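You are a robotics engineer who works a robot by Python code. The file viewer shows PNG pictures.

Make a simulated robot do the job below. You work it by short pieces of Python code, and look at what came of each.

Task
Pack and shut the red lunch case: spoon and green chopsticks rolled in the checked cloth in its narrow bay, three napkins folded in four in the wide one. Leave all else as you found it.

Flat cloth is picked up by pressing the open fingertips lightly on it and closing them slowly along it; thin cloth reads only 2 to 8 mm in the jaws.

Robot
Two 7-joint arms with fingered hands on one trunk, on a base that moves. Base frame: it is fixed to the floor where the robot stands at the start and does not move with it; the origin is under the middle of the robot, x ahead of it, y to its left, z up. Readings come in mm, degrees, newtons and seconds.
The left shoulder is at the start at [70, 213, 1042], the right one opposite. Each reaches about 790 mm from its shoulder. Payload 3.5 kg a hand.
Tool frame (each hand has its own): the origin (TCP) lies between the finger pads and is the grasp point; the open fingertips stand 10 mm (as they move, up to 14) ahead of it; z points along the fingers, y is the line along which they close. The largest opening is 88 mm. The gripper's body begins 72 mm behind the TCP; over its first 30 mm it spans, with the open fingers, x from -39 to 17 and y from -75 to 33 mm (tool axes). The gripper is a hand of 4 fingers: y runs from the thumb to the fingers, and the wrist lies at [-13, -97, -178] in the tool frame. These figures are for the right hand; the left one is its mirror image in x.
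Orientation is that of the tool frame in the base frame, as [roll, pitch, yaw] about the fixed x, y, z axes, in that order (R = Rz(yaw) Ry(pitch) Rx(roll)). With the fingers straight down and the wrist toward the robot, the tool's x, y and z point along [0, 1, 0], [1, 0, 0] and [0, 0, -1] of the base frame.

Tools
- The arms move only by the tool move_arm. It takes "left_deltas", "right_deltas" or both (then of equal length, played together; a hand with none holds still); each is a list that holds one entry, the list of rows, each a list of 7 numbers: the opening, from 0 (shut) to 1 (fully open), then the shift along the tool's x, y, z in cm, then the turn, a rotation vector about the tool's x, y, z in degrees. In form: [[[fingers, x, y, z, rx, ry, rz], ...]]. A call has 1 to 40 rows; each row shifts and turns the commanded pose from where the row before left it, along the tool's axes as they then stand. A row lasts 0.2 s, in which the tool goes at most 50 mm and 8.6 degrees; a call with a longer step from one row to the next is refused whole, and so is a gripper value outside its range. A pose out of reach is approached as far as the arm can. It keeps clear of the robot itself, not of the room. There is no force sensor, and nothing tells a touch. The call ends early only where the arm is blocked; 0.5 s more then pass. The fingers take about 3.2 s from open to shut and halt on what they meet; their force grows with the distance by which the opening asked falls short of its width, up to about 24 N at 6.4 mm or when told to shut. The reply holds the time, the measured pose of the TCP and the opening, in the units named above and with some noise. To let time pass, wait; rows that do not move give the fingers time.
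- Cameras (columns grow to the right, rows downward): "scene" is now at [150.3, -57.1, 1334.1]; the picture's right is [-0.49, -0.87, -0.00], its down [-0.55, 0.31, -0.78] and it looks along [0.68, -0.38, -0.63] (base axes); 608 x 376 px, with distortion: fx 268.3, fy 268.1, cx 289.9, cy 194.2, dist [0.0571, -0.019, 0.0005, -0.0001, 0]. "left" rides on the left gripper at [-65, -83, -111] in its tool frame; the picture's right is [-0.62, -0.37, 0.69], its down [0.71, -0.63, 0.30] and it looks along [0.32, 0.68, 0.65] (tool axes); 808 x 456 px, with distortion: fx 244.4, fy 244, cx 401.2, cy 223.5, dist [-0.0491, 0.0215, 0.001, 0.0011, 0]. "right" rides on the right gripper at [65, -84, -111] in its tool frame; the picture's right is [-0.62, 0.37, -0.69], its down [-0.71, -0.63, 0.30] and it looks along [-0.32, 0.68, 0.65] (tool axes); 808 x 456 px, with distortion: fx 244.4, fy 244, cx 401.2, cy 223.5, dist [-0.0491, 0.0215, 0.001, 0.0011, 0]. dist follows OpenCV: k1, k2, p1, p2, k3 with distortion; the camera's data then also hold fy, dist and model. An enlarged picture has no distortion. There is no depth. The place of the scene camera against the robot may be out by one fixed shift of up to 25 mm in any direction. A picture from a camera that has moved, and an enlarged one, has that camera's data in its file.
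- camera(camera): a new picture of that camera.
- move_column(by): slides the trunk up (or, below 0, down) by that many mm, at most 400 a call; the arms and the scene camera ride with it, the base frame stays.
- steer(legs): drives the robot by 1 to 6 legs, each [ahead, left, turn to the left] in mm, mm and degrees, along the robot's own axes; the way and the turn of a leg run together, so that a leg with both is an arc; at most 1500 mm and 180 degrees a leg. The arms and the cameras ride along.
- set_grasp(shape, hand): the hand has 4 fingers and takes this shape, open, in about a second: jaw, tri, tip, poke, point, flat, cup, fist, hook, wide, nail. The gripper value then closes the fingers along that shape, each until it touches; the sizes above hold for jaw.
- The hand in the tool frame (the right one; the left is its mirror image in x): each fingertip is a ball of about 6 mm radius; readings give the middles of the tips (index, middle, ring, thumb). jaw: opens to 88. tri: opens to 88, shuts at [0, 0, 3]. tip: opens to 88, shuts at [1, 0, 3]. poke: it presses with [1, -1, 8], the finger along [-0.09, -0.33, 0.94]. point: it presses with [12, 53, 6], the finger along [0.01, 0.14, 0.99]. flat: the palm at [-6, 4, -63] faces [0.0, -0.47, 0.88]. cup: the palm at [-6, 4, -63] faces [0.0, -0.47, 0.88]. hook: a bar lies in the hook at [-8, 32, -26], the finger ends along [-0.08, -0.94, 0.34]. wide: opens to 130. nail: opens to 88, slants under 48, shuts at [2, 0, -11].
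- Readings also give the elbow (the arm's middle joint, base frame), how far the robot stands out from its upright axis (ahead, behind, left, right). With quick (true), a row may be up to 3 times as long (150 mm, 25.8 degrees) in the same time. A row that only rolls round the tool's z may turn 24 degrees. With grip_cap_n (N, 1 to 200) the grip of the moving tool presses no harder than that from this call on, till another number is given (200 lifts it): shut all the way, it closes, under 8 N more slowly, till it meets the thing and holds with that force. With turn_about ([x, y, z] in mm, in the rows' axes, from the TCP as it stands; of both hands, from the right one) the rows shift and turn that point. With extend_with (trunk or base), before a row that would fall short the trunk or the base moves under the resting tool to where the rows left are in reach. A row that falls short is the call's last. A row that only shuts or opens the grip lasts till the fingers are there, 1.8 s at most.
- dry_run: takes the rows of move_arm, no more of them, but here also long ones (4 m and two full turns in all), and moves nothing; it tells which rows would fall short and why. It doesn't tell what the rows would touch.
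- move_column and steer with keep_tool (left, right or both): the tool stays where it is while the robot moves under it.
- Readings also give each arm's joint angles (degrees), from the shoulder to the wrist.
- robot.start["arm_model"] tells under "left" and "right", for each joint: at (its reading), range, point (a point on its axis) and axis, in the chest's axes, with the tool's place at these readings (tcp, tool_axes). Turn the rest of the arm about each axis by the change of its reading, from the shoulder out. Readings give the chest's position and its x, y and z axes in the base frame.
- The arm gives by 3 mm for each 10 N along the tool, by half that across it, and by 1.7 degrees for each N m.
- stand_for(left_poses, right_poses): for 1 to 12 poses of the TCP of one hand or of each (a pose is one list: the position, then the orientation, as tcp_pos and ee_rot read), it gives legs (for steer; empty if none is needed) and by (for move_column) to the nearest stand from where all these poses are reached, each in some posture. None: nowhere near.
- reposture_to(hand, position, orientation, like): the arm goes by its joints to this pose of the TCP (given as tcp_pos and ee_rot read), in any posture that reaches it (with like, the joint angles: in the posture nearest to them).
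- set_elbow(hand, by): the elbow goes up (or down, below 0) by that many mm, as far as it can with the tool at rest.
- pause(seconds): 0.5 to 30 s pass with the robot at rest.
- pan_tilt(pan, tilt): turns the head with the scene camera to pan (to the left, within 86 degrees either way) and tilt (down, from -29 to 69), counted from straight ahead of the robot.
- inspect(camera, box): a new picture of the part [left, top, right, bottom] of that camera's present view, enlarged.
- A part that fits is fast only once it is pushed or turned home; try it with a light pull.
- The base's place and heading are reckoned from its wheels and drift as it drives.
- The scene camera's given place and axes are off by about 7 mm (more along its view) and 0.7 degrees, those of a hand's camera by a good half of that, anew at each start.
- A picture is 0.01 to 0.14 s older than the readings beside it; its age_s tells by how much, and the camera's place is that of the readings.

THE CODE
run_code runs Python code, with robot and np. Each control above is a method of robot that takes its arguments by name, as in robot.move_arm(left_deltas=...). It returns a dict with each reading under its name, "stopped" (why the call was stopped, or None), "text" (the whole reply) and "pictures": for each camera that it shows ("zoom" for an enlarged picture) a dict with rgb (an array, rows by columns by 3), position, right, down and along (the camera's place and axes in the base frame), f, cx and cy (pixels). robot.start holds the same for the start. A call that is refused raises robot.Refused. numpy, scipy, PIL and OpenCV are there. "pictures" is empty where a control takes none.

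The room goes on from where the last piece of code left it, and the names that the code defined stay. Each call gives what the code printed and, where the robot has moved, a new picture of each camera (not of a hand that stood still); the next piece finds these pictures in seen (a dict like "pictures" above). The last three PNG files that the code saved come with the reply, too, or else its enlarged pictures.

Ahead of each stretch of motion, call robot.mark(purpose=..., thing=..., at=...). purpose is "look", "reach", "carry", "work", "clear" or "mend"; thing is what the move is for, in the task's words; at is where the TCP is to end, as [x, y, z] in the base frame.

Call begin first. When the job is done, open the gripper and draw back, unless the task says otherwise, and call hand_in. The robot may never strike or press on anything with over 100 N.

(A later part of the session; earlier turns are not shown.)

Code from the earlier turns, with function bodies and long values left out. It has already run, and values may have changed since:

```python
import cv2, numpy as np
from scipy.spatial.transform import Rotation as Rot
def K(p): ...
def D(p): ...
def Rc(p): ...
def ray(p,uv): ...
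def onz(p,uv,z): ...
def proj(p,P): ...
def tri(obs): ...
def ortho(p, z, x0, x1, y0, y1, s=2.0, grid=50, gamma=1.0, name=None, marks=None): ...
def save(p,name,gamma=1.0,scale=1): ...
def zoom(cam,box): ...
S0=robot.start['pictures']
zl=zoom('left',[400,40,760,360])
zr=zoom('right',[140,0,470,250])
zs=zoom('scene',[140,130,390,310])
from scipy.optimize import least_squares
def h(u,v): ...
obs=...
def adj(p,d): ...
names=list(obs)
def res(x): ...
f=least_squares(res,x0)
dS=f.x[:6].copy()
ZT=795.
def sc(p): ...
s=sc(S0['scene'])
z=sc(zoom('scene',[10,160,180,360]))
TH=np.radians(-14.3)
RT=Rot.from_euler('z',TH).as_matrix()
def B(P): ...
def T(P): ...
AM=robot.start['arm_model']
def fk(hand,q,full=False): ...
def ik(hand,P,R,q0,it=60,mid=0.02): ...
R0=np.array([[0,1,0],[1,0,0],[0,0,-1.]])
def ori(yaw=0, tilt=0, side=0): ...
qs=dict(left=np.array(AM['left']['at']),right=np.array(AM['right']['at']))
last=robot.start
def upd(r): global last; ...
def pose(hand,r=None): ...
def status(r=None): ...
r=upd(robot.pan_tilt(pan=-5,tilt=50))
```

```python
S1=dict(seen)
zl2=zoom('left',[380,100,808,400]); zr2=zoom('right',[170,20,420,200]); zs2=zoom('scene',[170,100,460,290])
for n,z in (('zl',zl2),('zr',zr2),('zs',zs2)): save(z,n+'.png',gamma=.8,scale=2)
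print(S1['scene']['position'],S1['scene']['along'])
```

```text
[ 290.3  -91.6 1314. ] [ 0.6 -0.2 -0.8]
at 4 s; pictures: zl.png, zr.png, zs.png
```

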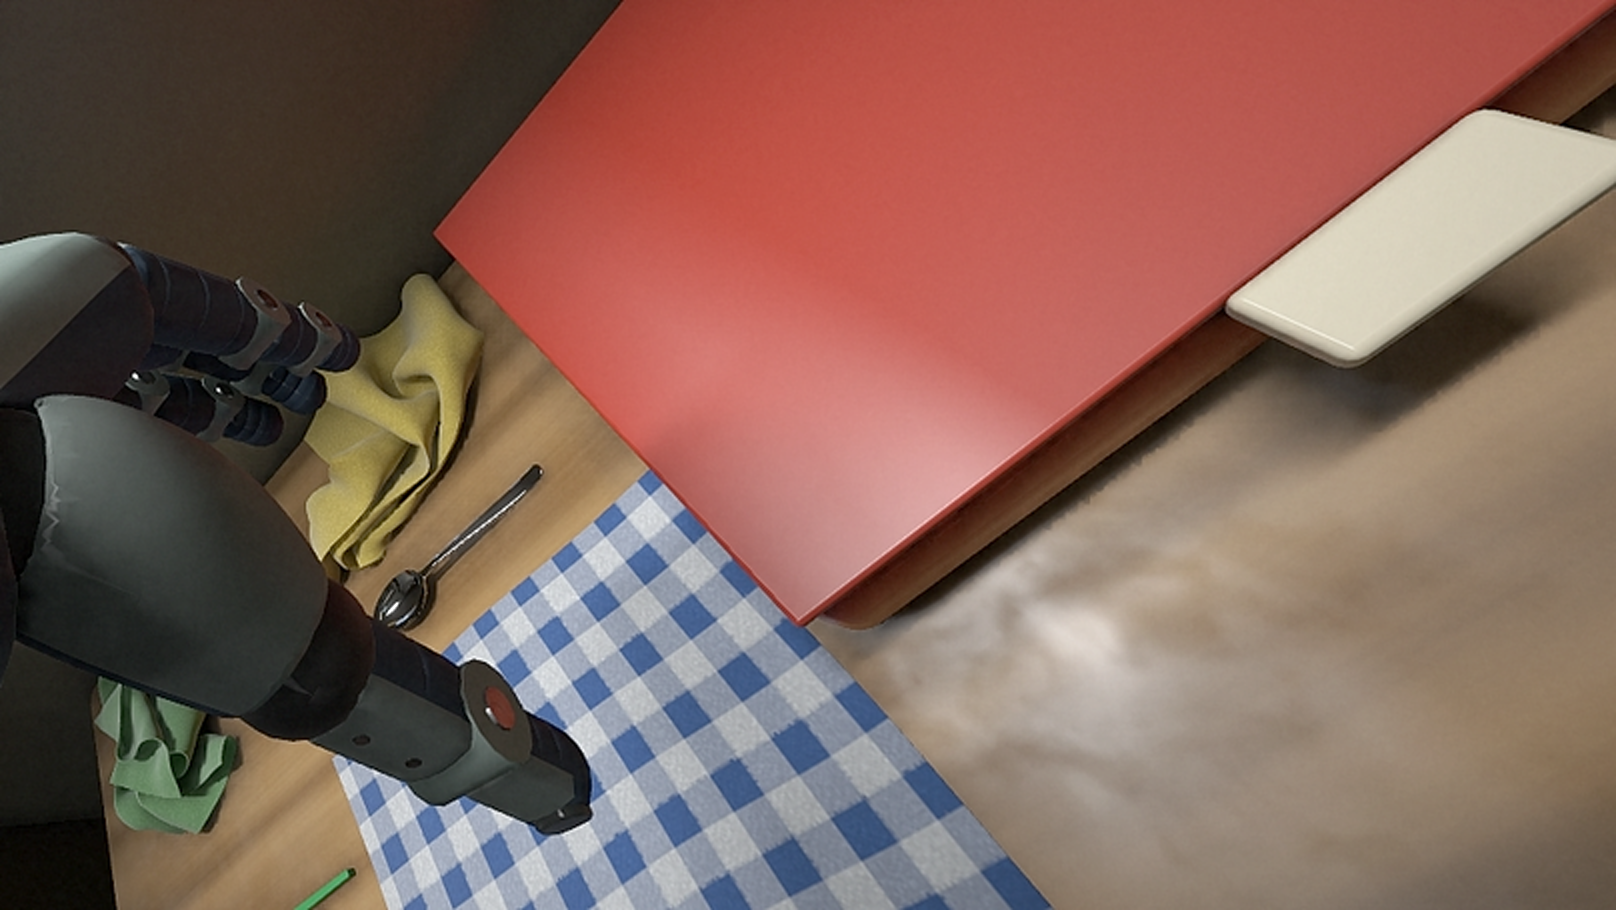

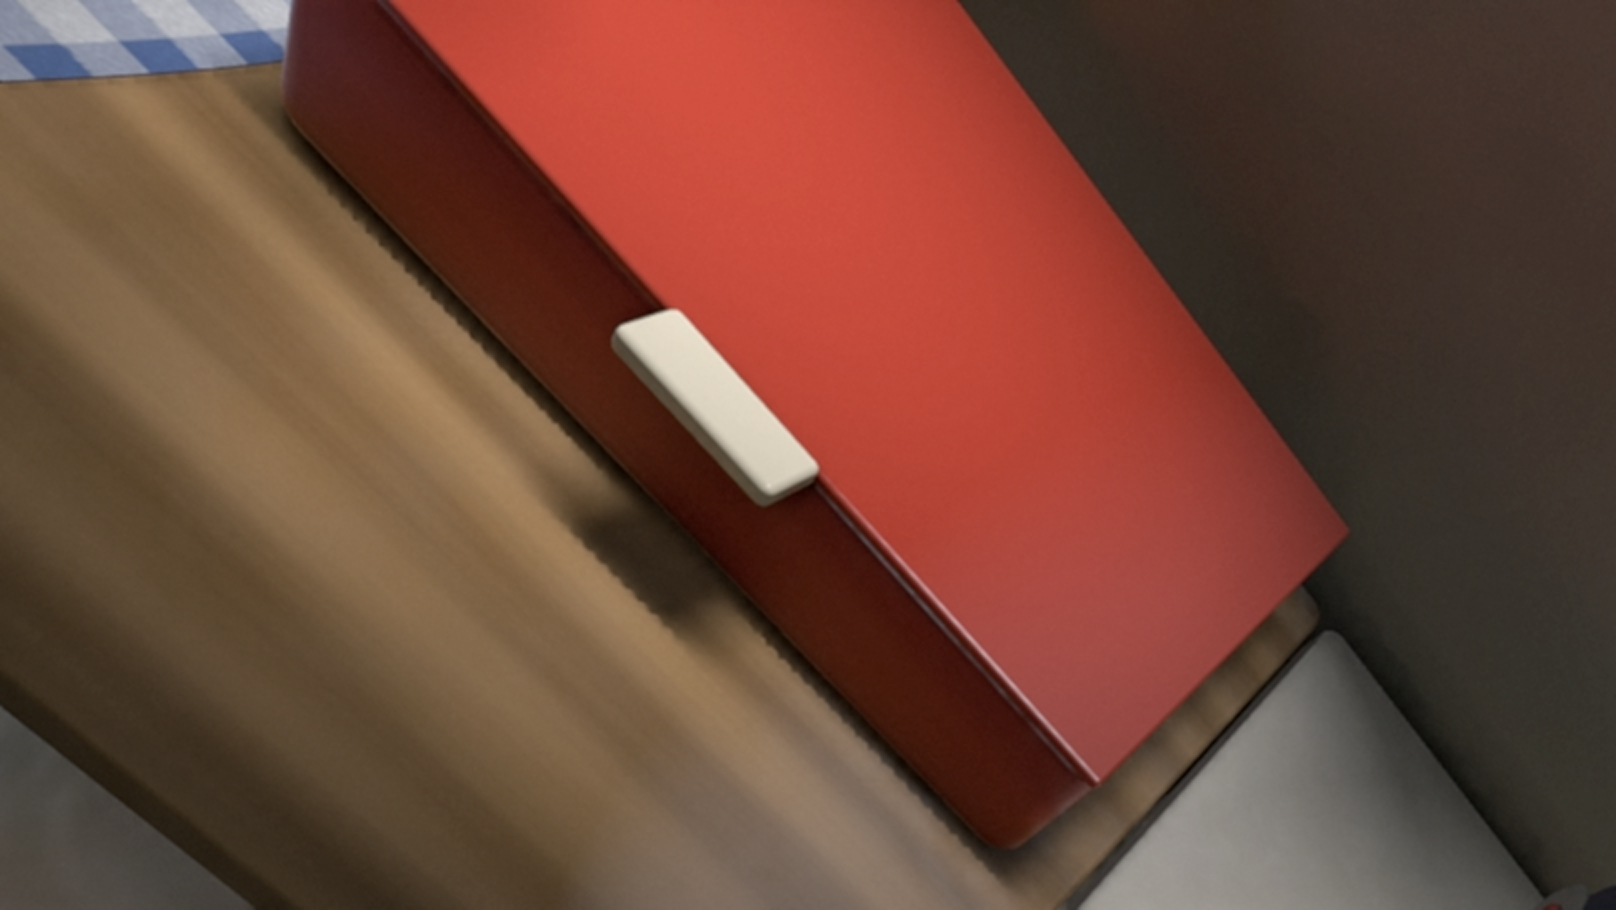

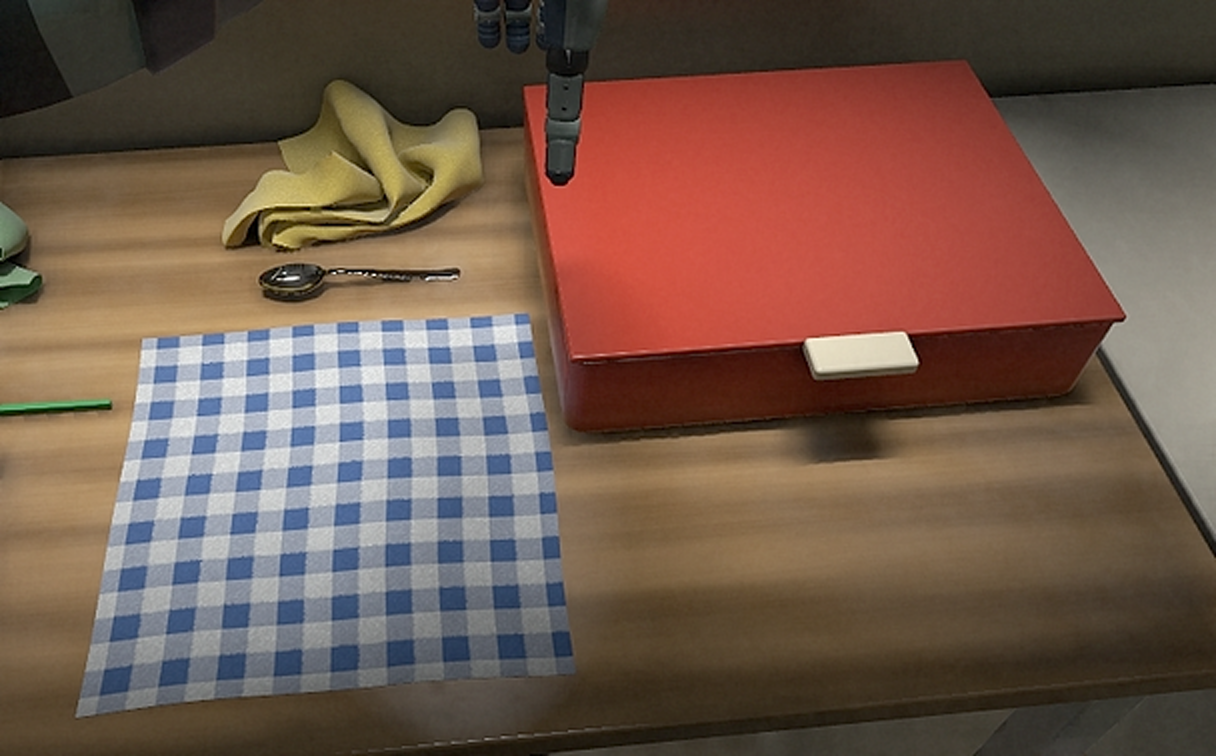

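```python
obs2=dict(
 nearR=dict(s2=h(576,673)),
 farL=dict(s2=h(142,338)),
 farR=dict(s2=h(528,314)),
 nearL=dict(s2=h(76,718)),
 lidNL=dict(s2=h(571,359),l2=h(800,621)),
 lidFL=dict(s2=h(524,86),l2=h(433,234)),
 lidNR=dict(s2=h(1126,316),r2=h(1099,780)),
 lidFR=dict(s2=h(966,60),r2=h(1349,529)),
 spoonEnd=dict(s2=h(460,272),l2=h(540,467)),
 chop=dict(s2=h(111,404),l2=h(353,873)),
 tabFL=dict(s2=h(804,339),r2=h(677,308),l2=h(1227,299)),
 tabFR=dict(s2=h(904,332),r2=h(820,469),l2=h(1482,107)),
 tabNL=dict(s2=h(812,370),r2=h(613,329),l2=h(1355,356)),
)
OB={n:{**obs[n],**obs2[n]} for n in obs}
ZZ=dict(s=zs,l=zl,r=zr,s2=zs2,l2=zl2,r2=zr2)
def camadj(p,d,shift=np.zeros(3)):
    q=dict(p); R=Rc(p).T; Rn=R@Rot.from_rotvec(np.radians(d[3:6])).as_matrix()
    q['position']=np.array(p['position'])+R@d[:3]+shift
    q['right'],q['down'],q['along']=Rn.T
    return q
def Rz(a): return Rot.from_euler('z',a,degrees=True).as_matrix()
Pl,Rl=pose('left'); thumb=RT@(Pl+Rl@np.array([-0.2,-50.1,1.1]))
Pl0,Rl0=pose('left',robot.start); thumb0=RT@(Pl0+Rl0@np.array([-0.2,-50.1,1.1]))
print(proj(zs2,thumb)*2,proj(zs,thumb0)*2)
def unpack(x):
    return dict(s=x[0:6],l=x[6:12],r=x[12:18],sh=x[18:21],odo=x[21:24],zt=x[24],zl=x[25],e=x[26:38].reshape(4,3),P=x[38:].reshape(-1,3))
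def cams_(u):
    c={}
    for k,p in ZZ.items():
        hd=-15.2 if k.endswith('2') else .3
        sh=Rz(hd)@u['sh'] if k[0]=='s' else u['e'][['l','r','l2','r2'].index(k)]
        c[k]=camadj(p,u[k[0]],sh)
    return c
def res2(x):
    u=unpack(x); c=cams_(u); out=[]
    for n,X in zip(names,u['P']):
        X0=Rz(u['odo'][2])@X+np.r_[u['odo'][:2],0]
        for k,uv in OB[n].items(): out+=list((proj(c[k],X if k.endswith('2') else X0)[0]-uv)/(1.2 if n[:3] in('tab','spo','cho') else .6))
        if n in('nearR','farL','farR','nearL'): out.append((X[2]-u['zt'])/.5)
        if n.startswith('lid'): out.append((X[2]-u['zl'])/.5)
    out+=list((proj(c['s2'],thumb+u['e'][2])[0]-h(559,175))/1.5)+list((proj(c['s'],thumb0+u['e'][0])[0]-h(279,385))/1.5)
    out+=list(u['s'][:3]/4.5)+list(u['s'][3:]/.45)+list(u['l'][:3]/2.5)+list(u['l'][3:]/.27)+list(u['r'][:3]/2.5)+list(u['r'][3:]/.27)+list(u['sh']/12)+list(u['odo']/[5,5,.6])+list(u['e'].ravel()/2)+list((u['e'][0]-u['e'][2])/.8)+list((u['e'][1]-u['e'][3])/.3)
    return np.array(out)
x0=np.r_[np.zeros(24),795,865,np.zeros(12),f.x[20:]]
f2=least_squares(res2,x0); U=unpack(f2.x); print(f2.cost)
for k in U:
    if k!='P': print(k,np.round(U[k],2).tolist())
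print(np.sqrt(np.diag(np.linalg.inv(f2.jac.T@f2.jac)))[:26])
for n,X in zip(names,U['P']): print(n,T(X))
print(res2(f2.x).round(1))
```

```text
[[603.6 158.6]] [[320.1 368.5]]
33.898671507759474
s [11.49, -1.58, -5.46, -0.25, -0.39, -0.37]
l [-3.08, 1.73, 5.65, 0.01, -0.18, 0.36]
r [1.76, -0.96, -4.24, -0.06, -0.06, -0.2]
sh [1.58, -12.13, 3.72]
odo [0.08, 2.6, 0.02]
zt 789.18
zl 861.65
e [[0.57, -0.01, -1.32], [-0.13, 0.68, 1.42], [0.35, 0.03, -1.54], [-0.19, 0.74, 1.34]]
[2.8 3.3 3.  0.2 0.2 0.1 1.3 1.5 2.  0.2 0.2 0.2 2.  2.2 2.  0.2 0.2 0.1 3.1 3.  4.5 1.2 1.4 0.1 3.6 2.9]
nearR [535.6 -94.9 789.2]
farL [796.3 160.8 789.2]
farR [793.9 -97.3 789.1]
nearL [536.1 162.2 789.1]
lidNL [ 689.8 -110.   861.3]
lidFL [ 947.9 -108.6  861.7]
lidNR [ 690.9 -434.9  861.8]
lidFR [ 947.2 -434.4  861.8]
spoonEnd [837.2 -52.5 789.5]
chop [739.2 172.4 791.8]
tabFL [ 688.  -243.3  866.3]
tabFR [ 687.9 -301.5  865.5]
tabNL [ 663.7 -243.2  865.9]
[ 0.   0.9  0.1 -0.3  0.3 -0.2 -0.2  0.1  0.1 -0.2 -0.7  0.1 -0.  -0.7  0.4  0.  -0.1  0.  -0.7 -0.2  0.5  0.7  0.6 -0.9 -0.1  0.1 -0.1 -0.3  0.2
  0.2  0.  -0.1  0.6 -0.1 -0.5 -0.3  0.2 -0.6  0.6 -0.1  0.2  0.4 -0.6 -0.   0.1 -1.3 -0.2 -0.8 -0.3  0.5 -1.2  0.2 -0.  -1.2  0.4  0.  -0.7 -0.
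 -0.6  0.8  0.2  0.3  0.8  0.7  1.1 -0.9  0.1  0.1 -0.4  0.2 -0.1 -0.2  0.  -0.2  0.4  0.3 -0.5 -0.   0.3  0.4  0.  -0.1  0.1  0.1 -0.   0.1 -0.1
 -0.   0.1  0.2  0.2  0.4  0.7 -0.3 -0.3 -0.1 -0.2  0.1 -0.8  0.5  0.3  0.2  0.6  0.  -0.6 -0.  -0.1 -0.4  1.2  2.5  1.1 -1.3  2.1  0.7  0.9 -0.5
 -0.5  0.9 -0.7 -0.4 -0.4 -0.1  2.6 -0.4 -1.2 -0.6 -0.9 -0.8 -1.2  0.7  2.3  0.  -0.7  1.3  0.7 -0.4 -1.7 -0.2 -0.2 -0.8  0.1 -1.   0.3  0.   0.5
  0.   0.3 -0.  -0.7 -0.1  0.3  0.7  0.2  0.  -0.8 -0.1  0.4  0.7  0.3 -0.   0.3  0.2 -0.2  0.2]
at 4 s; pictures: none, as the robot has not moved
```

```python
from scipy.interpolate import PchipInterpolator, CubicHermiteSpline
from scipy.spatial.transform import Slerp
CMD={hn:list(pose(hn))+[1.0] for hn in('left','right')}
def plan(hand,wps,ns,start=None):
    P0,R0_,g0=start or CMD[hand]
    Ps=[P0];Rs=[R0_];gs=[g0]
    for w in wps:
        Ps.append(Ps[-1] if w[0] is None else np.array(w[0],float)); Rs.append(Rs[-1] if w[1] is None else w[1]); gs.append(gs[-1] if w[2] is None else w[2])
    t=np.r_[0,np.cumsum(ns)].astype(float); tt=np.arange(1,int(t[-1])+1)
    ang=np.r_[0,np.cumsum([np.linalg.norm(Rot.from_matrix(Rs[i].T@Rs[i+1]).as_rotvec()) for i in range(len(ns))])]
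    Y=np.c_[np.array(Ps),ang]
    d=PchipInterpolator(t,Y).derivative()(t)
    d[0]=.5*(Y[1]-Y[0])/ns[0]; d[-1]=.4*(Y[-1]-Y[-2])/ns[-1]
    y=CubicHermiteSpline(t,Y,d)(tt); out=[]
    for k,ti in enumerate(tt):
        i=min(np.searchsorted(t,ti,side='left')-1,len(ns)-1); da=ang[i+1]-ang[i]
        a=(y[k,3]-ang[i])/da if da>1e-9 else 1.
        R=Rs[i]@Rot.from_rotvec(a*Rot.from_matrix(Rs[i].T@Rs[i+1]).as_rotvec()).as_matrix()
        out.append((y[k,:3],R,float(np.clip(np.interp(ti,t,gs),0,1))))
    return out
def torows(hand,path,start=None):
    P,R,_=start or CMD[hand]; rows=[]
    for Pn,Rn,g in path:
        rows.append([float(g)]+(R.T@(Pn-P)/10).tolist()+Rot.from_matrix(R.T@Rn).as_rotvec(degrees=True).tolist()); P,R=Pn,Rn
    return rows
def segn(hand,wps,v,w):
    P,R,_=CMD[hand]; ns=[]
    for x in wps:
        Pn=P if x[0] is None else np.array(x[0],float); Rn=R if x[1] is None else x[1]
        vv=x[3] if len(x)>3 and x[3] else v
        n=max(1,np.linalg.norm(Pn-P)/vv,np.degrees(np.linalg.norm(Rot.from_matrix(R.T@Rn).as_rotvec()))/w)
        if len(x)>4: n=max(n,x[4])
        ns.append(int(np.ceil(n))); P,R=Pn,Rn
    return ns
def paths(left=None,right=None,v=36,w=6.8):
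    W={k:x for k,x in(('left',left),('right',right)) if x}
    N={k:segn(k,x,v,w) for k,x in W.items()}
    sync=len(W)==2 and len(left)==len(right)
    for it in range(40):
        if sync:
            m=np.maximum(N['left'],N['right']).tolist(); N={k:list(m) for k in W}
        out={k:plan(k,W[k],N[k]) for k in W}; ok=True
        for k in W:
            rows=np.array(torows(k,out[k])); bad=np.where((np.linalg.norm(rows[:,1:4],axis=1)>4.9)|(np.linalg.norm(rows[:,4:],axis=1)>8.5))[0]
            for i in set(np.searchsorted(np.cumsum(N[k]),bad+1)): N[k][i]+=1; ok=False
        if ok: break
    n=max(len(x) for x in out.values())
    return {k:x+[x[-1]]*(n-len(x)) for k,x in out.items()}
def dry(pp):
    n=len(next(iter(pp.values()))); idx=list(range(n)) if n<=40 else sorted(set(np.linspace(0,n-1,40).round().astype(int)))
    r=robot.dry_run(**{k+'_deltas':[torows(k,[x[i] for i in idx])] for k,x in pp.items()}); print(n,'rows:',r['text'][:900]); return r
def play(pp,quiet=False,**kw):
    n=len(next(iter(pp.values()))); nc=int(np.ceil(n/40)); st=int(np.ceil(n/nc))
    for a in range(0,n,st):
        r=upd(robot.move_arm(**{k+'_deltas':[torows(k,x[a:a+st])] for k,x in pp.items()},**kw))
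        bad=bool(r['stopped'])
        for k,x in pp.items():
            CMD[k]=list(x[a:a+st][-1]); P,R=pose(k)
            e=P-CMD[k][0]; er=np.degrees(np.linalg.norm(Rot.from_matrix(R.T@CMD[k][1]).as_rotvec()))
            if not quiet: print(k,'at',P,'err',e,'%.1f deg'%er,'w',r[k+'_gripper_width'])
            if np.linalg.norm(e)>15 or er>6: bad=True
        if bad:
            print('PROBLEM',r['text'])
            for k in pp: CMD[k][:2]=pose(k)
            raise RuntimeError('move fell short')
    return r
def go(left=None,right=None,v=36,w=6.8,quiet=False,**kw): return play(paths(left,right,v,w),quiet,**kw)
def mark(p,thing,P): robot.mark(purpose=p,thing=thing,at=[round(float(a)) for a in B(P)])
def fix(p,cam):
    if cam=='scene': return camadj(p,U['s'],Rz(last['robot x, y, heading'][2])@U['sh'])
    return camadj(p,U[cam[0]])
def inT(p):
    q=dict(p)
    for k in('position','right','down','along'): q[k]=RT.T@np.array(p[k])
    return q
def cam(c): return inT(fix(robot.camera(camera=c)['pictures'][c],c))
def zoomT(c,box): return inT(fix(zoom(c,box),c))
def look(c,P,rad):
    p=cam(c); P=np.array(P,float); H,W=p['rgb'].shape[:2]
    uv=proj(p,[P+[a,b,0] for a in(-rad,rad) for b in(-rad,rad)]); uv=uv[uv[:,0]>-5e3]
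    lo=np.clip(uv.min(0),0,[W-20,H-20]); hi=np.clip(uv.max(0),lo+20,[W,H])
    return zoomT(c,[lo[0],lo[1],hi[0],hi[1]])
mark('reach','lid of the red lunch case',[674,-272,862])
r=upd(robot.set_grasp(shape='tip',hand='right')); print(r['right_fingertips'],r['right_gripper_width'])
r=upd(robot.set_grasp(shape='nail',hand='left')); print(r['left_fingertips'],r['left_gripper_width'])
def side(pitch,yaw=0):
    # pinch line across (y to the right), fingers ahead and pitched down
    z=np.array([np.cos(np.radians(pitch)),0,-np.sin(np.radians(pitch))]); y=np.array([0,-1.,0])
    return Rz(yaw)@np.array([np.cross(y,z),y,z]).T
HG=np.array([946,-272.5,859.]); 
def arc(a,r0=np.array([-272.,0,3])): return HG+Rot.from_euler('y',a,degrees=True).as_matrix()@r0
wp=[([600,-272,900],side(30),1),(arc(0),side(30),1)]+[(arc(a),side(30-a*.3),1) for a in range(15,106,15)]
dry(paths(right=wp))
q=np.array(last['right_joint angles']); ch=T(last['chest position'])
for w_ in wp:
    q,ep,er,mg=ik('right',np.array(w_[0])-ch,w_[1],q); print(w_[0],q.round(0),round(ep),round(mg))
```

```text
[[0.2, 47.9, 2.4], [-8.2, -2.0, -38.3], [-20.8, -5.3, -43.6], [-0.5, -50.2, 1.5]] 86.2
[[0.1, 48.3, 1.7], [7.9, -2.1, -37.9], [21.1, -5.8, -43.8], [-0.2, -50.1, 1.1]] 86.2
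34 rows: right hand would fall short: row 7, 8, 9, 10, 11, 12, 13, 14, 15, 16, 17, 18, 19, 20, 22, 23, 24, 25, 26, 27, 28, 29, 30, 31, 32, 33, 34 (row 7: joint 4 at its end (1 is at the shoulder); short by 12.0 mm and 5.0 degrees; no clear posture reaches the last pose from here; it does with the base 100.0 mm ahead and 0.0 to the left; with extend_with the robot looks for a place from which the rows are in reach)
right fingertips at the last pose, as now bent (base frame): [[909.0, -561.0, 1122.0], [881.0, -502.0, 1113.0], [876.0, -497.0, 1100.0], [933.0, -466.0, 1122.0]]
[600, -272, 900] [136. -16.  23. 144.  75.  23. 165.] 10 0
[ 674.  -272.5  862. ] [126.  -9.  19. 125.  72.  28. 146.] 0 12
[ 684.  -272.5  932.3] [138.  -7.  21. 128.  71.  25. 142.] 0 13
[ 711.9 -272.5  997.6] [146.  -2.  22. 123.  69.  23. 131.] 0 15
[ 755.8 -272.5 1053.5] [147.   1.  23. 111.  67.  23. 119.] 0 17
[ 812.6 -272.5 1096.1] [143.   4.  26.  94.  66.  24. 106.] 0 18
[ 878.5 -272.5 1122.5] [131.   8.  35.  70.  64.  30.  88.] 0 20
[ 949.  -272.5 1131. ] [114.   6.  53.  37.  50.  39.  58.] 0 29
[1019.3 -272.5 1121. ] [95. -2. 95.  2.  0. 41. -6.] 31 0
at 6 s; pictures: scene
```

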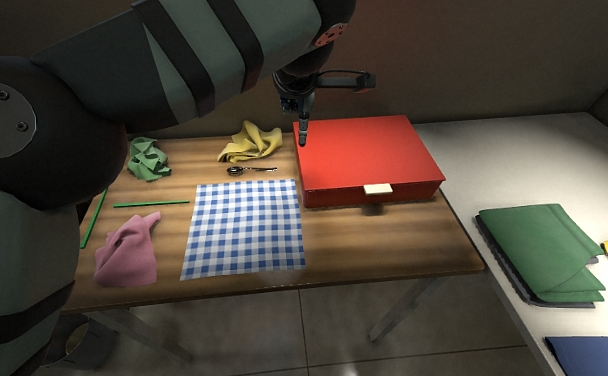

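```python
qs=dict(left=np.array([121,-16,27,82,66,-38,30.]),right=np.array([121,-16,-27,82,-66,-38,-30.]))
for cu in (155,235):
  ch=np.array([cu,-5,1042.]); print('chest',cu)
  for u_ in (560,620,700,780,880):
    row=[]
    for tilt in (-60,-45,-30,0,20,35):
        q,ep,er,mg=ik('left',np.array([u_,110,805])-ch,ori(-10,tilt),qs['left'])
        row.append('%4d'%mg if ep<2 and er<1 else '   x')
    print(u_,*row,q.round(0))
ch=np.array([235,-5,1042.]); q=np.array(last['right_joint angles'])
for a in (0,15,30,45,60,75,90,100,110):
    q,ep,er,mg=ik('right',arc(a)-ch,side(np.interp(a,[0,45,100],[65,35,12]),10),q); print(a,q.round(0),round(ep),round(mg))
sT=cam('scene')
for uv in((180,137),(290,130),(430,121),(80,309),(480,265)): print(onz(sT,uv,790))
save(S0['left'],'a.png',gamma=.5); save(S1['right'],'b.png',gamma=.5); save(S1['left'],'c.png',gamma=.5)
```

```text
chest 155
560   24   34   29    5    x    x [ 97. -23.  -0. 144.  84.  52. 172.]
620   15   28   37   18    9    x [100. -23.   1. 135.  84.  62. 144.]
700    x   15   28   38   25   22 [120.  12.  15. 121. -15.  68. -35.]
780    x    x   15   37   42   39 [115.  16.  23. 103.  -7.  53. -36.]
880    x    x    x   22   33   34 [105.  11.  27.  74.  -3.  34. -33.]
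chest 235
560   34   23   10    x    x    x [  35.  -23.   32.  144.   84. -100.   93.]
620   27   35   24    1    x    x [124. -23.  26. 144.  84.  54. 142.]
700   15   28   37   18    9    x [100. -23.   1. 135.  84.  62. 144.]
780    x   15   28   38   25   22 [120.  12.  15. 121. -15.  68. -35.]
880    x    x    9   35   41   38 [113.  16.  24.  98.  -6.  50. -35.]
0 [144.   9.  26. 136.  60.   8.  99.] 0 8
15 [155.  14.  30. 139.  65.   8. 100.] 0 5
30 [161.  19.  33. 136.  69.   9.  97.] 0 8
45 [162.  21.  34. 127.  69.  14.  93.] 0 8
60 [157.  22.  35. 113.  67.  17.  85.] 0 13
75 [148.  22.  39.  96.  64.  23.  77.] 0 20
90 [135.  21.  47.  77.  58.  30.  65.] 0 26
100 [124.  21.  56.  62.  51.  36.  54.] 0 33
110 [114.  14.  61.  41.  42.  32.  40.] 0 37
[1001.2  235.7  790. ]
[1005.2 -106.1  790. ]
[1003.4 -562.8  790. ]
[501.7 334.5 790. ]
[ 513. -454.  790.]
at 6 s; pictures: a.png, b.png, c.png
```

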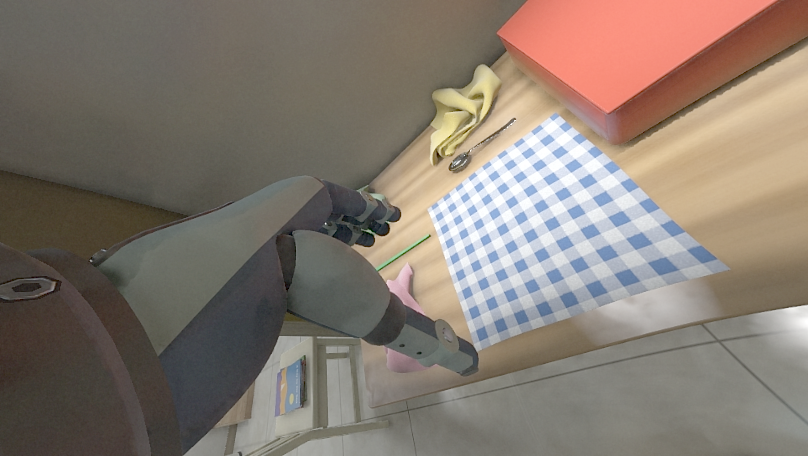

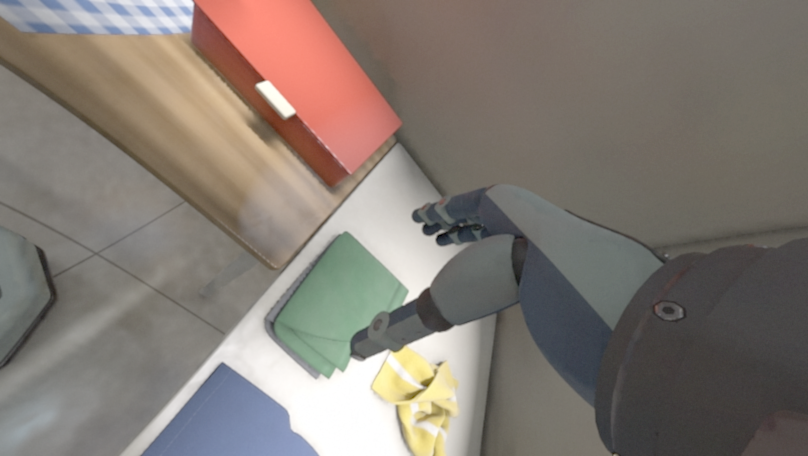

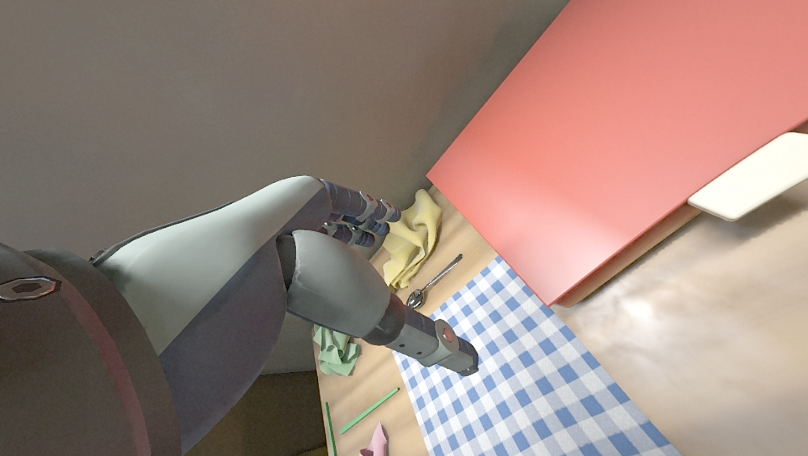

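```python
l0=inT(fix(S0['left'],'left')); l1=inT(fix(S1['left'],'left'))
for uv in((285,322),(340,326),(280,335),(345,340),(5,171),(185,214)): print('l0',onz(l0,uv,0))
for uv in((258,374),(316,374)): print('l1',onz(l1,uv,0))
z=zoomT('left',[200,300,400,456]); save(z,'a.png',gamma=.35)
print(z['rgb'].shape)
```

```text
l0 [1430.4 2656.9    0. ]
l0 [1069.  1643.5    0. ]
l0 [1327.3 2761.9    0. ]
l0 [ 951.2 1590.9    0. ]
l0 [-1800.8 -3169.2     0. ]
l0 [234351.6 318444.5      0. ]
l1 [2035.3 2895.2    0. ]
l1 [1462.4 1731.3    0. ]
(455, 808, 3)
at 6 s; pictures: a.png
```

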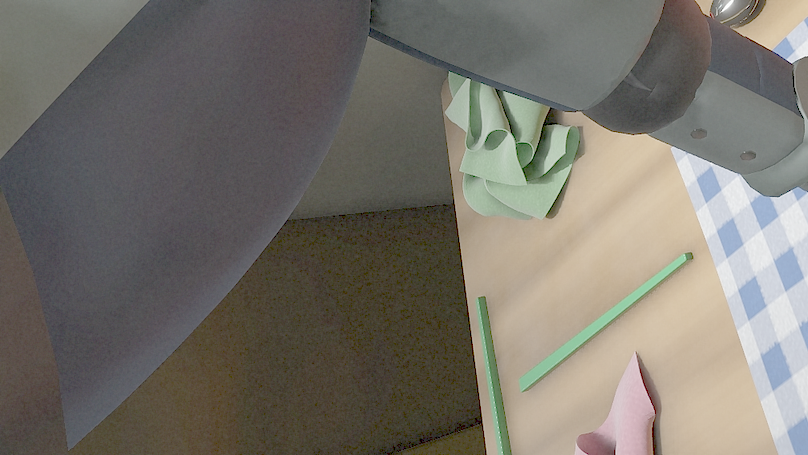

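```python
s0=inT(camadj(S0['scene'],U['s'],U['sh']))
def az(p,uv):
    o,d=ray(p,uv); return o[:2],np.degrees(np.arctan2(d[1],d[0])),np.degrees(np.arcsin(d[2]))
for n,p,uvs in(('l0',l0,[(5,171),(185,214),(285,322),(340,326),(280,335),(345,340)]),('l1',l1,[(258,374),(316,374)]),('z',z,[(290,219),(452,205),(395,452),(480,423)])):
    for uv in uvs: print(n,uv,az(p,uv))
zz=zoomT('left',[0,330,400,456]); save(zz,'a.png',gamma=.35)
save(cam('scene'),'b.png',gamma=.4,scale=2)
save(s0,'c.png',gamma=.4,scale=2)
```

```text
l0 (5, 171) (array([500.4, -18.9]), np.float64(53.85380405823723), np.float64(16.1740758192471))
l0 (185, 214) (array([500.4, -18.9]), np.float64(53.70974866250336), np.float64(-0.16408526968439824))
l0 (285, 322) (array([500.4, -18.9]), np.float64(70.83427726993585), np.float64(-21.772978391885385))
l0 (340, 326) (array([500.4, -18.9]), np.float64(71.11590937166866), np.float64(-32.78123131832913))
l0 (280, 335) (array([500.4, -18.9]), np.float64(73.43917309180651), np.float64(-21.306944773853225))
l0 (345, 340) (array([500.4, -18.9]), np.float64(74.35642328739729), np.float64(-34.091793411021406))
l1 (258, 374) (array([ 631.7, -153.1]), np.float64(65.27535747668622), np.float64(-18.633412059472136))
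l1 (316, 374) (array([ 631.7, -153.1]), np.float64(66.20915065245632), np.float64(-28.78792615869991))
z (290, 219) (array([ 631.7, -153.1]), np.float64(65.39057080843867), np.float64(-18.979844552668037))
z (452, 205) (array([ 631.7, -153.1]), np.float64(65.52300870980822), np.float64(-28.691595473267675))
z (395, 452) (array([ 631.7, -153.1]), np.float64(78.8509717808522), np.float64(-25.973389805355595))
z (480, 423) (array([ 631.7, -153.1]), np.float64(78.81633557650451), np.float64(-30.609920713457974))
at 6 s; pictures: a.png, b.png, c.png
```

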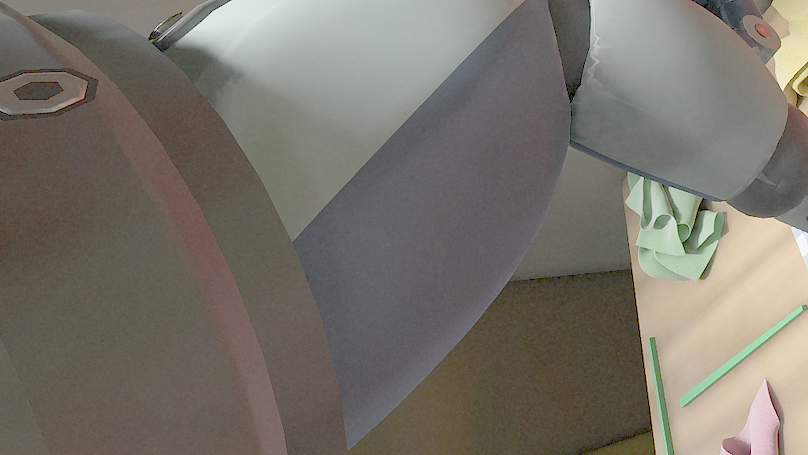

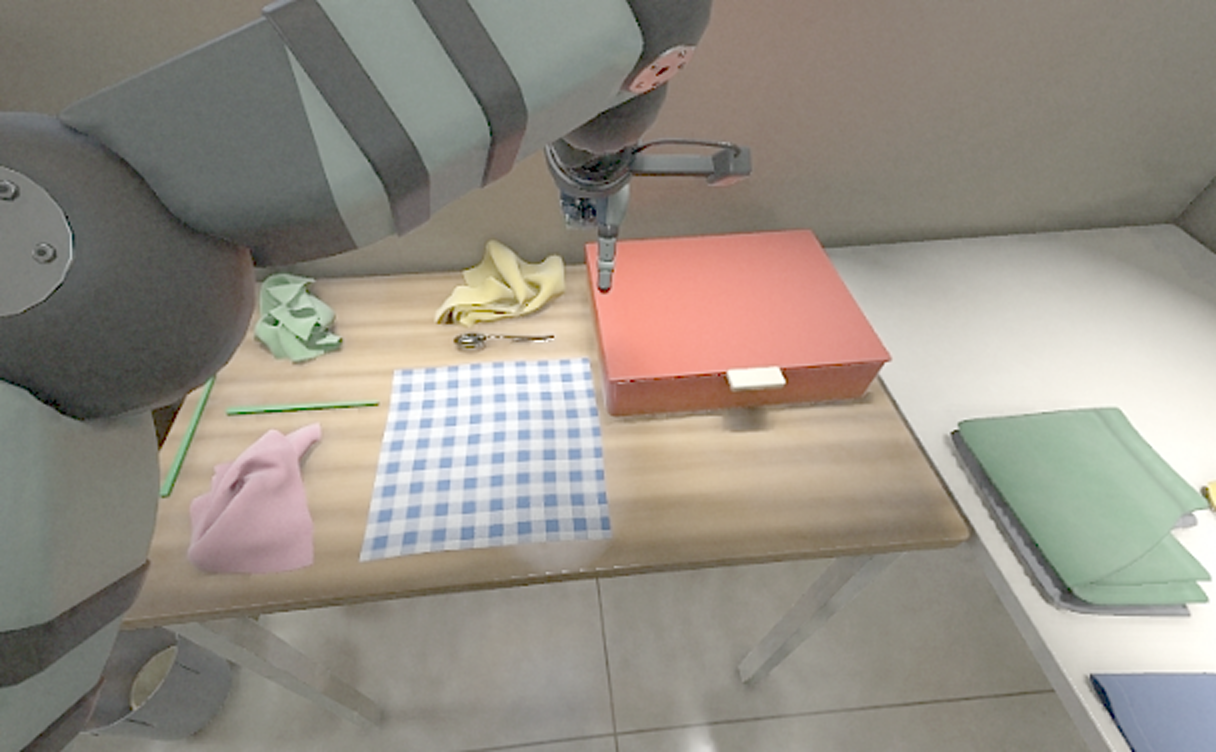

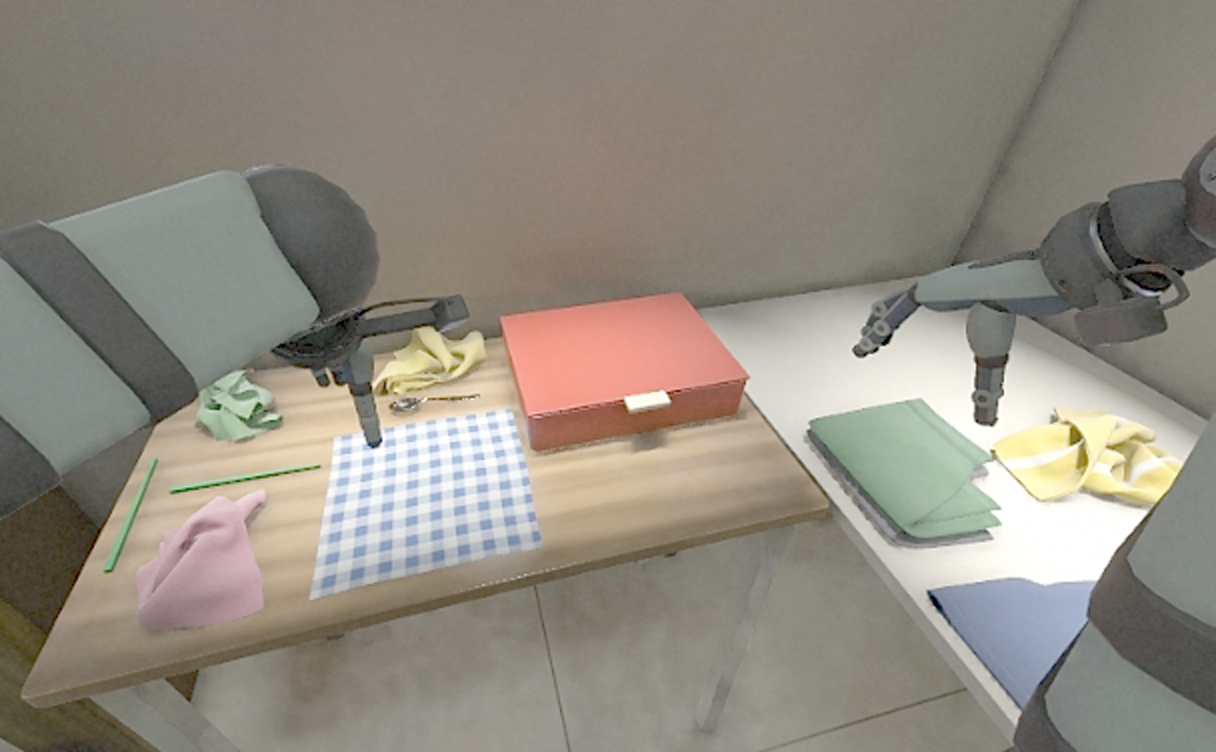

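```python
for zc in (1042,1142,1200):
  ch=np.array([155,-5,zc]); print('chest z',zc)
  for u_ in (545,600,700,780,880,930):
    row=[]
    for tilt in (-60,-45,-30,0,20,35):
        q,ep,er,mg=ik('left',np.array([u_,110,805])-ch,ori(-10,tilt),qs['left'])
        row.append('%4d'%mg if ep<2 and er<1 else '   x')
    print(u_,*row,q.round(0))
  q=np.array(last['right_joint angles'])
  for a in (0,30,60,90,97,103):
    q,ep,er,mg=ik('right',arc(a)-ch,side(np.interp(a,[0,45,100],[55,35,12])),q); print('  lid',a,q.round(0),round(ep),round(mg))
```

```text
chest z 1042
545   26   36   25    2    x    x [117. -23.  16. 144.  84.  56. 156.]
600   18   30   37   14    5    x [ 64. -23.  -9. 144.  84.  14. 172.]
700    x   15   28   38   25   22 [120.  12.  15. 121. -15.  68. -35.]
780    x    x   15   37   42   39 [115.  16.  23. 103.  -7.  53. -36.]
880    x    x    x   22   33   34 [105.  11.  27.  74.  -3.  34. -33.]
930    x    x    x    x   25   29 [ 98.   7.  27.  53.  -3.  22. -31.]
  lid 0 [136.   3.  24. 117.  61.   6. 105.] 0 23
  lid 30 [151.   6.  27. 114.  64.   4.  99.] 0 19
  lid 60 [145.   5.  27.  85.  63.   5.  86.] 0 21
  lid 90 [115.  -9.   0.  26.  46. -15.  84.] 0 14
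  lid 97 [104. -10. -63.  15.  -0. -39. 146.] 4 13
  lid 103 [104. -13. -66.  22.  -0. -33. 149.] 30 10
chest z 1142
545   25   33   31   11    x    x [ 45. -23.  11. 144.  84. -34. 165.]
600   17   29   36   22   16    x [110. -23.  44. 141.  84.  23.  92.]
700    x   14   27   40   35   17 [104.  -6.   3. 108. -12.  75. -14.]
780    x    x   14   34   37   31 [ 99.   9.  15.  89. -18.  57. -36.]
880    x    x    x   16   29   29 [ 89.   6.  22.  57. -10.  35. -32.]
930    x    x    x    x    x   21 [ 76.  -2.  15.  23.  -7.  17. -20.]
  lid 0 [117.   1.  22. 110.  62.  16. 112.] 0 22
  lid 30 [136.   2.  23. 115.  63.  15. 112.] 0 21
  lid 60 [135.   4.  25.  92.  63.  16.  98.] 0 21
  lid 90 [109.   1.  38.  35.  54.  22.  67.] 0 24
  lid 97 [92.  8. 95. 24. 18. 54.  1.] 0 22
  lid 103 [ 87.   8. 105.  24.   0.  53. -19.] 23 22
chest z 1200
545   23   32   37   19   19    x [104. -23.  44. 141.  84.  24.  90.]
600   15   27   35   29   21   18 [ 87.   1.  20. 112.  42.  96.  19.]
700    x   12   25   38   36   15 [ 93.  -7.   1.  97.  -9.  76. -11.]
780    x    x    x   32   34   28 [ 88.   5.  13.  78. -20.  57. -34.]
880    x    x    x    x   25   24 [ 76.   2.  17.  40. -11.  32. -26.]
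930    x    x    x    x    x    x [ 71.  -8. -15.  22.  -1.  23.  11.]
  lid 0 [106.   0.  21. 102.  63.  21. 113.] 0 21
  lid 30 [125.  -0.  22. 112.  64.  20. 118.] 0 20
  lid 60 [127.   3.  24.  91.  63.  21. 104.] 0 21
  lid 90 [103.   3.  42.  36.  52.  30.  67.] 0 26
  lid 97 [87.  8. 91. 24. 13. 53.  4.] 0 22
  lid 103 [ 83.   8.  99.  24.   0.  52. -11.] 25 22
at 6 s; pictures: none, as the robot has not moved
```

```python
mark('reach','lid of the red lunch case',[674,-272,862])
upd(robot.move_column(by=120)); upd(robot.steer(legs=[[42,0,0]]))
for hn in CMD: CMD[hn]=list(pose(hn))+[1.0]
status()
pp=paths(right=[([640,-272,915],side(55),.9)], left=[([738,265,900],ori(0),.3)])
dry(pp)
```

```text
left [ 756.   -94.7 1140.7] z [-0.0, -0.0, -1.0] y [1.0, -0.01, -0.0] w 86.2 nail q [128.0, -13.0, 78.0, 53.0, 80.0, -8.0, -23.0] elb [ 493.  109. 1329.]
right [ 496.3 -478.  1192.7] z [-0.01, 0.01, -1.0] y [1.0, -0.02, -0.01] w 86.2 tip q [169.0, 1.0, -84.0, 110.0, -66.0, -38.0, -26.0] elb [ 319. -251. 1452.]
t 9.7 stopped None chest [ 200.2   -6.5 1162.5] base [187.2, -52.9, -15.2]
15 rows: right hand would fall short: row 7, 8, 9, 10, 11, 12, 13, 14, 15 (row 7: joint 4 at its end (1 is at the shoulder); short by 27.0 mm and 7.0 degrees; another posture of the arm reaches the last pose; with extend_with the robot looks for a place from which the rows are in reach)
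left fingertips at the last pose, as now bent (base frame): [[825.0, 64.0, 899.0], [778.0, 85.0, 941.0], [778.0, 98.0, 948.0], [730.0, 89.0, 900.0]]
right fingertips at the last pose, as now bent (base frame): [[540.0, -467.0, 915.0], [523.0, -410.0, 944.0], [510.0, -403.0, 943.0], [564.0, -372.0, 915.0]]
at 10 s; pictures: scene, right, left
```

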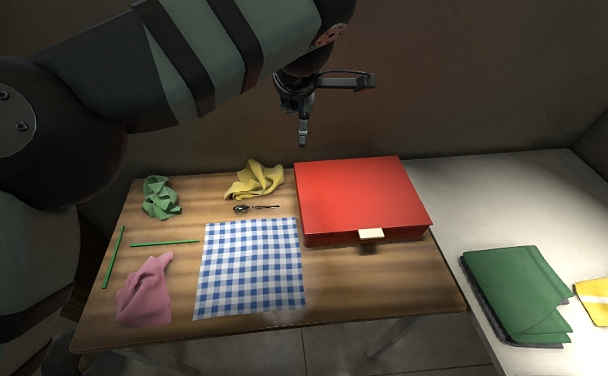

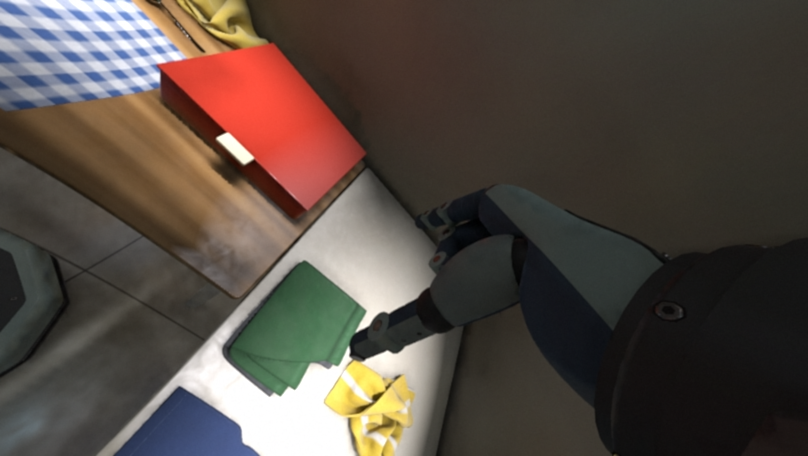

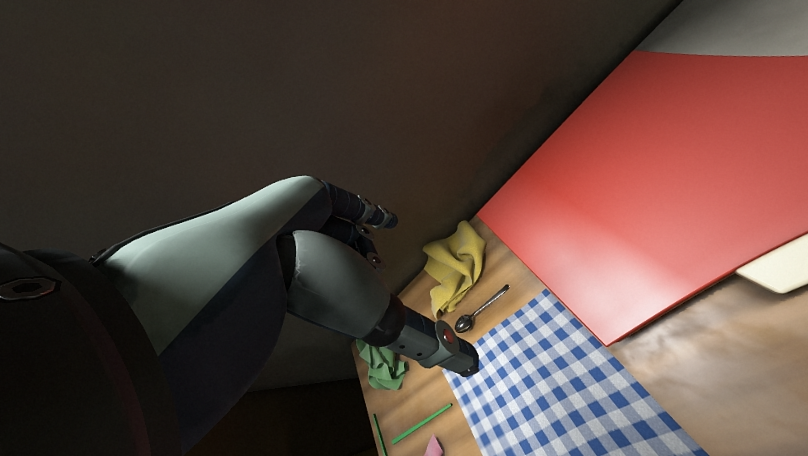

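```python
def slerp(Ra,Rb,a): return Ra@Rot.from_rotvec(a*Rot.from_matrix(Ra.T@Rb).as_rotvec()).as_matrix()
Rg=side(60)
for via,a in(([650,-400,1060],.25),([690,-350,1020],.4),([660,-330,980],.3)):
    pp=paths(right=[(via,slerp(CMD['right'][1],Rg,a),.95),([660,-272,900],Rg,.9)]+[(arc(0),Rg,.9)]+[(arc(a),side(np.interp(a,[0,45,100],[60,38,14])),.9) for a in (20,40,60,80,102)])
    dry(pp)
```

```text
36 rows: right hand would fall short: row 31, 32, 33, 34, 35, 36 (row 31: the arm would meet the other arm; short by 27.0 mm and 3.0 degrees; another posture of the arm reaches the last pose; with extend_with the robot looks for a place from which the rows are in reach)
right fingertips at the last pose, as now bent (base frame): [[895.0, -557.0, 1126.0], [866.0, -497.0, 1128.0], [857.0, -492.0, 1117.0], [918.0, -462.0, 1126.0]]
35 rows: right hand would fall short: row 30, 31, 32, 33, 34, 35 (row 30: the arm would meet the other arm; short by 26.0 mm and 2.0 degrees; another posture of the arm reaches the last pose; with extend_with the robot looks for a place from which the rows are in reach)
right fingertips at the last pose, as now bent (base frame): [[895.0, -558.0, 1126.0], [866.0, -498.0, 1128.0], [857.0, -492.0, 1117.0], [918.0, -462.0, 1126.0]]
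37 rows: right hand would fall short: row 32, 33, 34, 35, 36, 37 (row 32: the arm would meet the other arm; short by 26.0 mm and 2.0 degrees; another posture of the arm reaches the last pose; with extend_with the robot looks for a place from which the rows are in reach)
right fingertips at the last pose, as now bent (base frame): [[895.0, -557.0, 1126.0], [866.0, -497.0, 1128.0], [857.0, -492.0, 1117.0], [918.0, -462.0, 1126.0]]
at 10 s; pictures: scene
```

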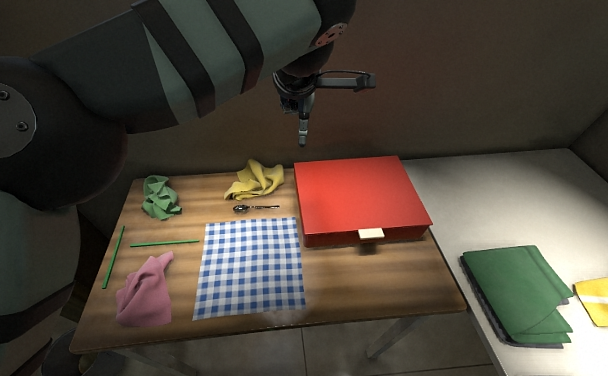

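```python
ZT=790.
zA=zoomT('scene',[85,205,215,300]); zB=zoomT('scene',[190,150,320,235]); zC=zoomT('scene',[180,205,320,330]); zD=zoomT('scene',[340,215,400,250])
ortho(zA,ZT+4,600,860,140,420,s=4,grid=20,gamma=.7,name='a.png')
ortho(zB,ZT+4,760,920,-120,180,s=4,grid=20,gamma=.7,name='b.png')
mark('reach','lid of the red lunch case',[674,-272,862])
pp=paths(right=[([670,-370,1040],slerp(CMD['right'][1],Rg,.3),.95),([655,-272,895],Rg,.92)], left=[([750,150,1040],ori(0),.6),([738,262,870],ori(0),.25)])
dry(pp); play(pp); status(); print(last['right_fingertips'],last['left_fingertips'])
```

```text
18 rows: every row is in reach
left fingertips at the last pose, as now bent (base frame): [[824.0, 61.0, 869.0], [777.0, 82.0, 911.0], [777.0, 95.0, 917.0], [729.0, 86.0, 869.0]]
right fingertips at the last pose, as now bent (base frame): [[555.0, -471.0, 895.0], [540.0, -414.0, 927.0], [527.0, -408.0, 927.0], [578.0, -376.0, 896.0]]
left at [736.  262.8 870.5] err [-2.   0.8  0.5] 0.3 deg w 21.8
right at [ 653.1 -270.4  896.3] err [-1.9  1.6  1.3] 0.4 deg w 78.4
left [736.  262.8 870.5] z [0.0, -0.0, -1.0] y [1.0, 0.0, 0.0] w 21.8 nail q [112.0, 52.0, 46.0, 107.0, 37.0, 24.0, -42.0] elb [ 462.  424. 1219.]
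right [ 653.1 -270.4  896.3] z [0.5, -0.01, -0.87] y [0.0, -1.0, 0.01] w 78.4 tip q [128.0, -12.0, 15.0, 126.0, 50.0, 11.0, 122.0] elb [ 508. -154. 1316.]
t 15.4 stopped None chest [ 198.8   -3.2 1162.6] base [187.0, -52.8, -15.2]
[[0.0, 42.5, 4.5], [-7.5, -2.5, -40.1], [-20.7, -6.0, -47.0], [-0.2, -48.0, 2.5]] [[-2.5, 17.2, -11.3], [7.4, -3.5, -38.5], [21.0, -5.8, -45.7], [-2.0, -16.9, -10.8]]
at 15 s; pictures: scene, right, left, a.png, b.png
```

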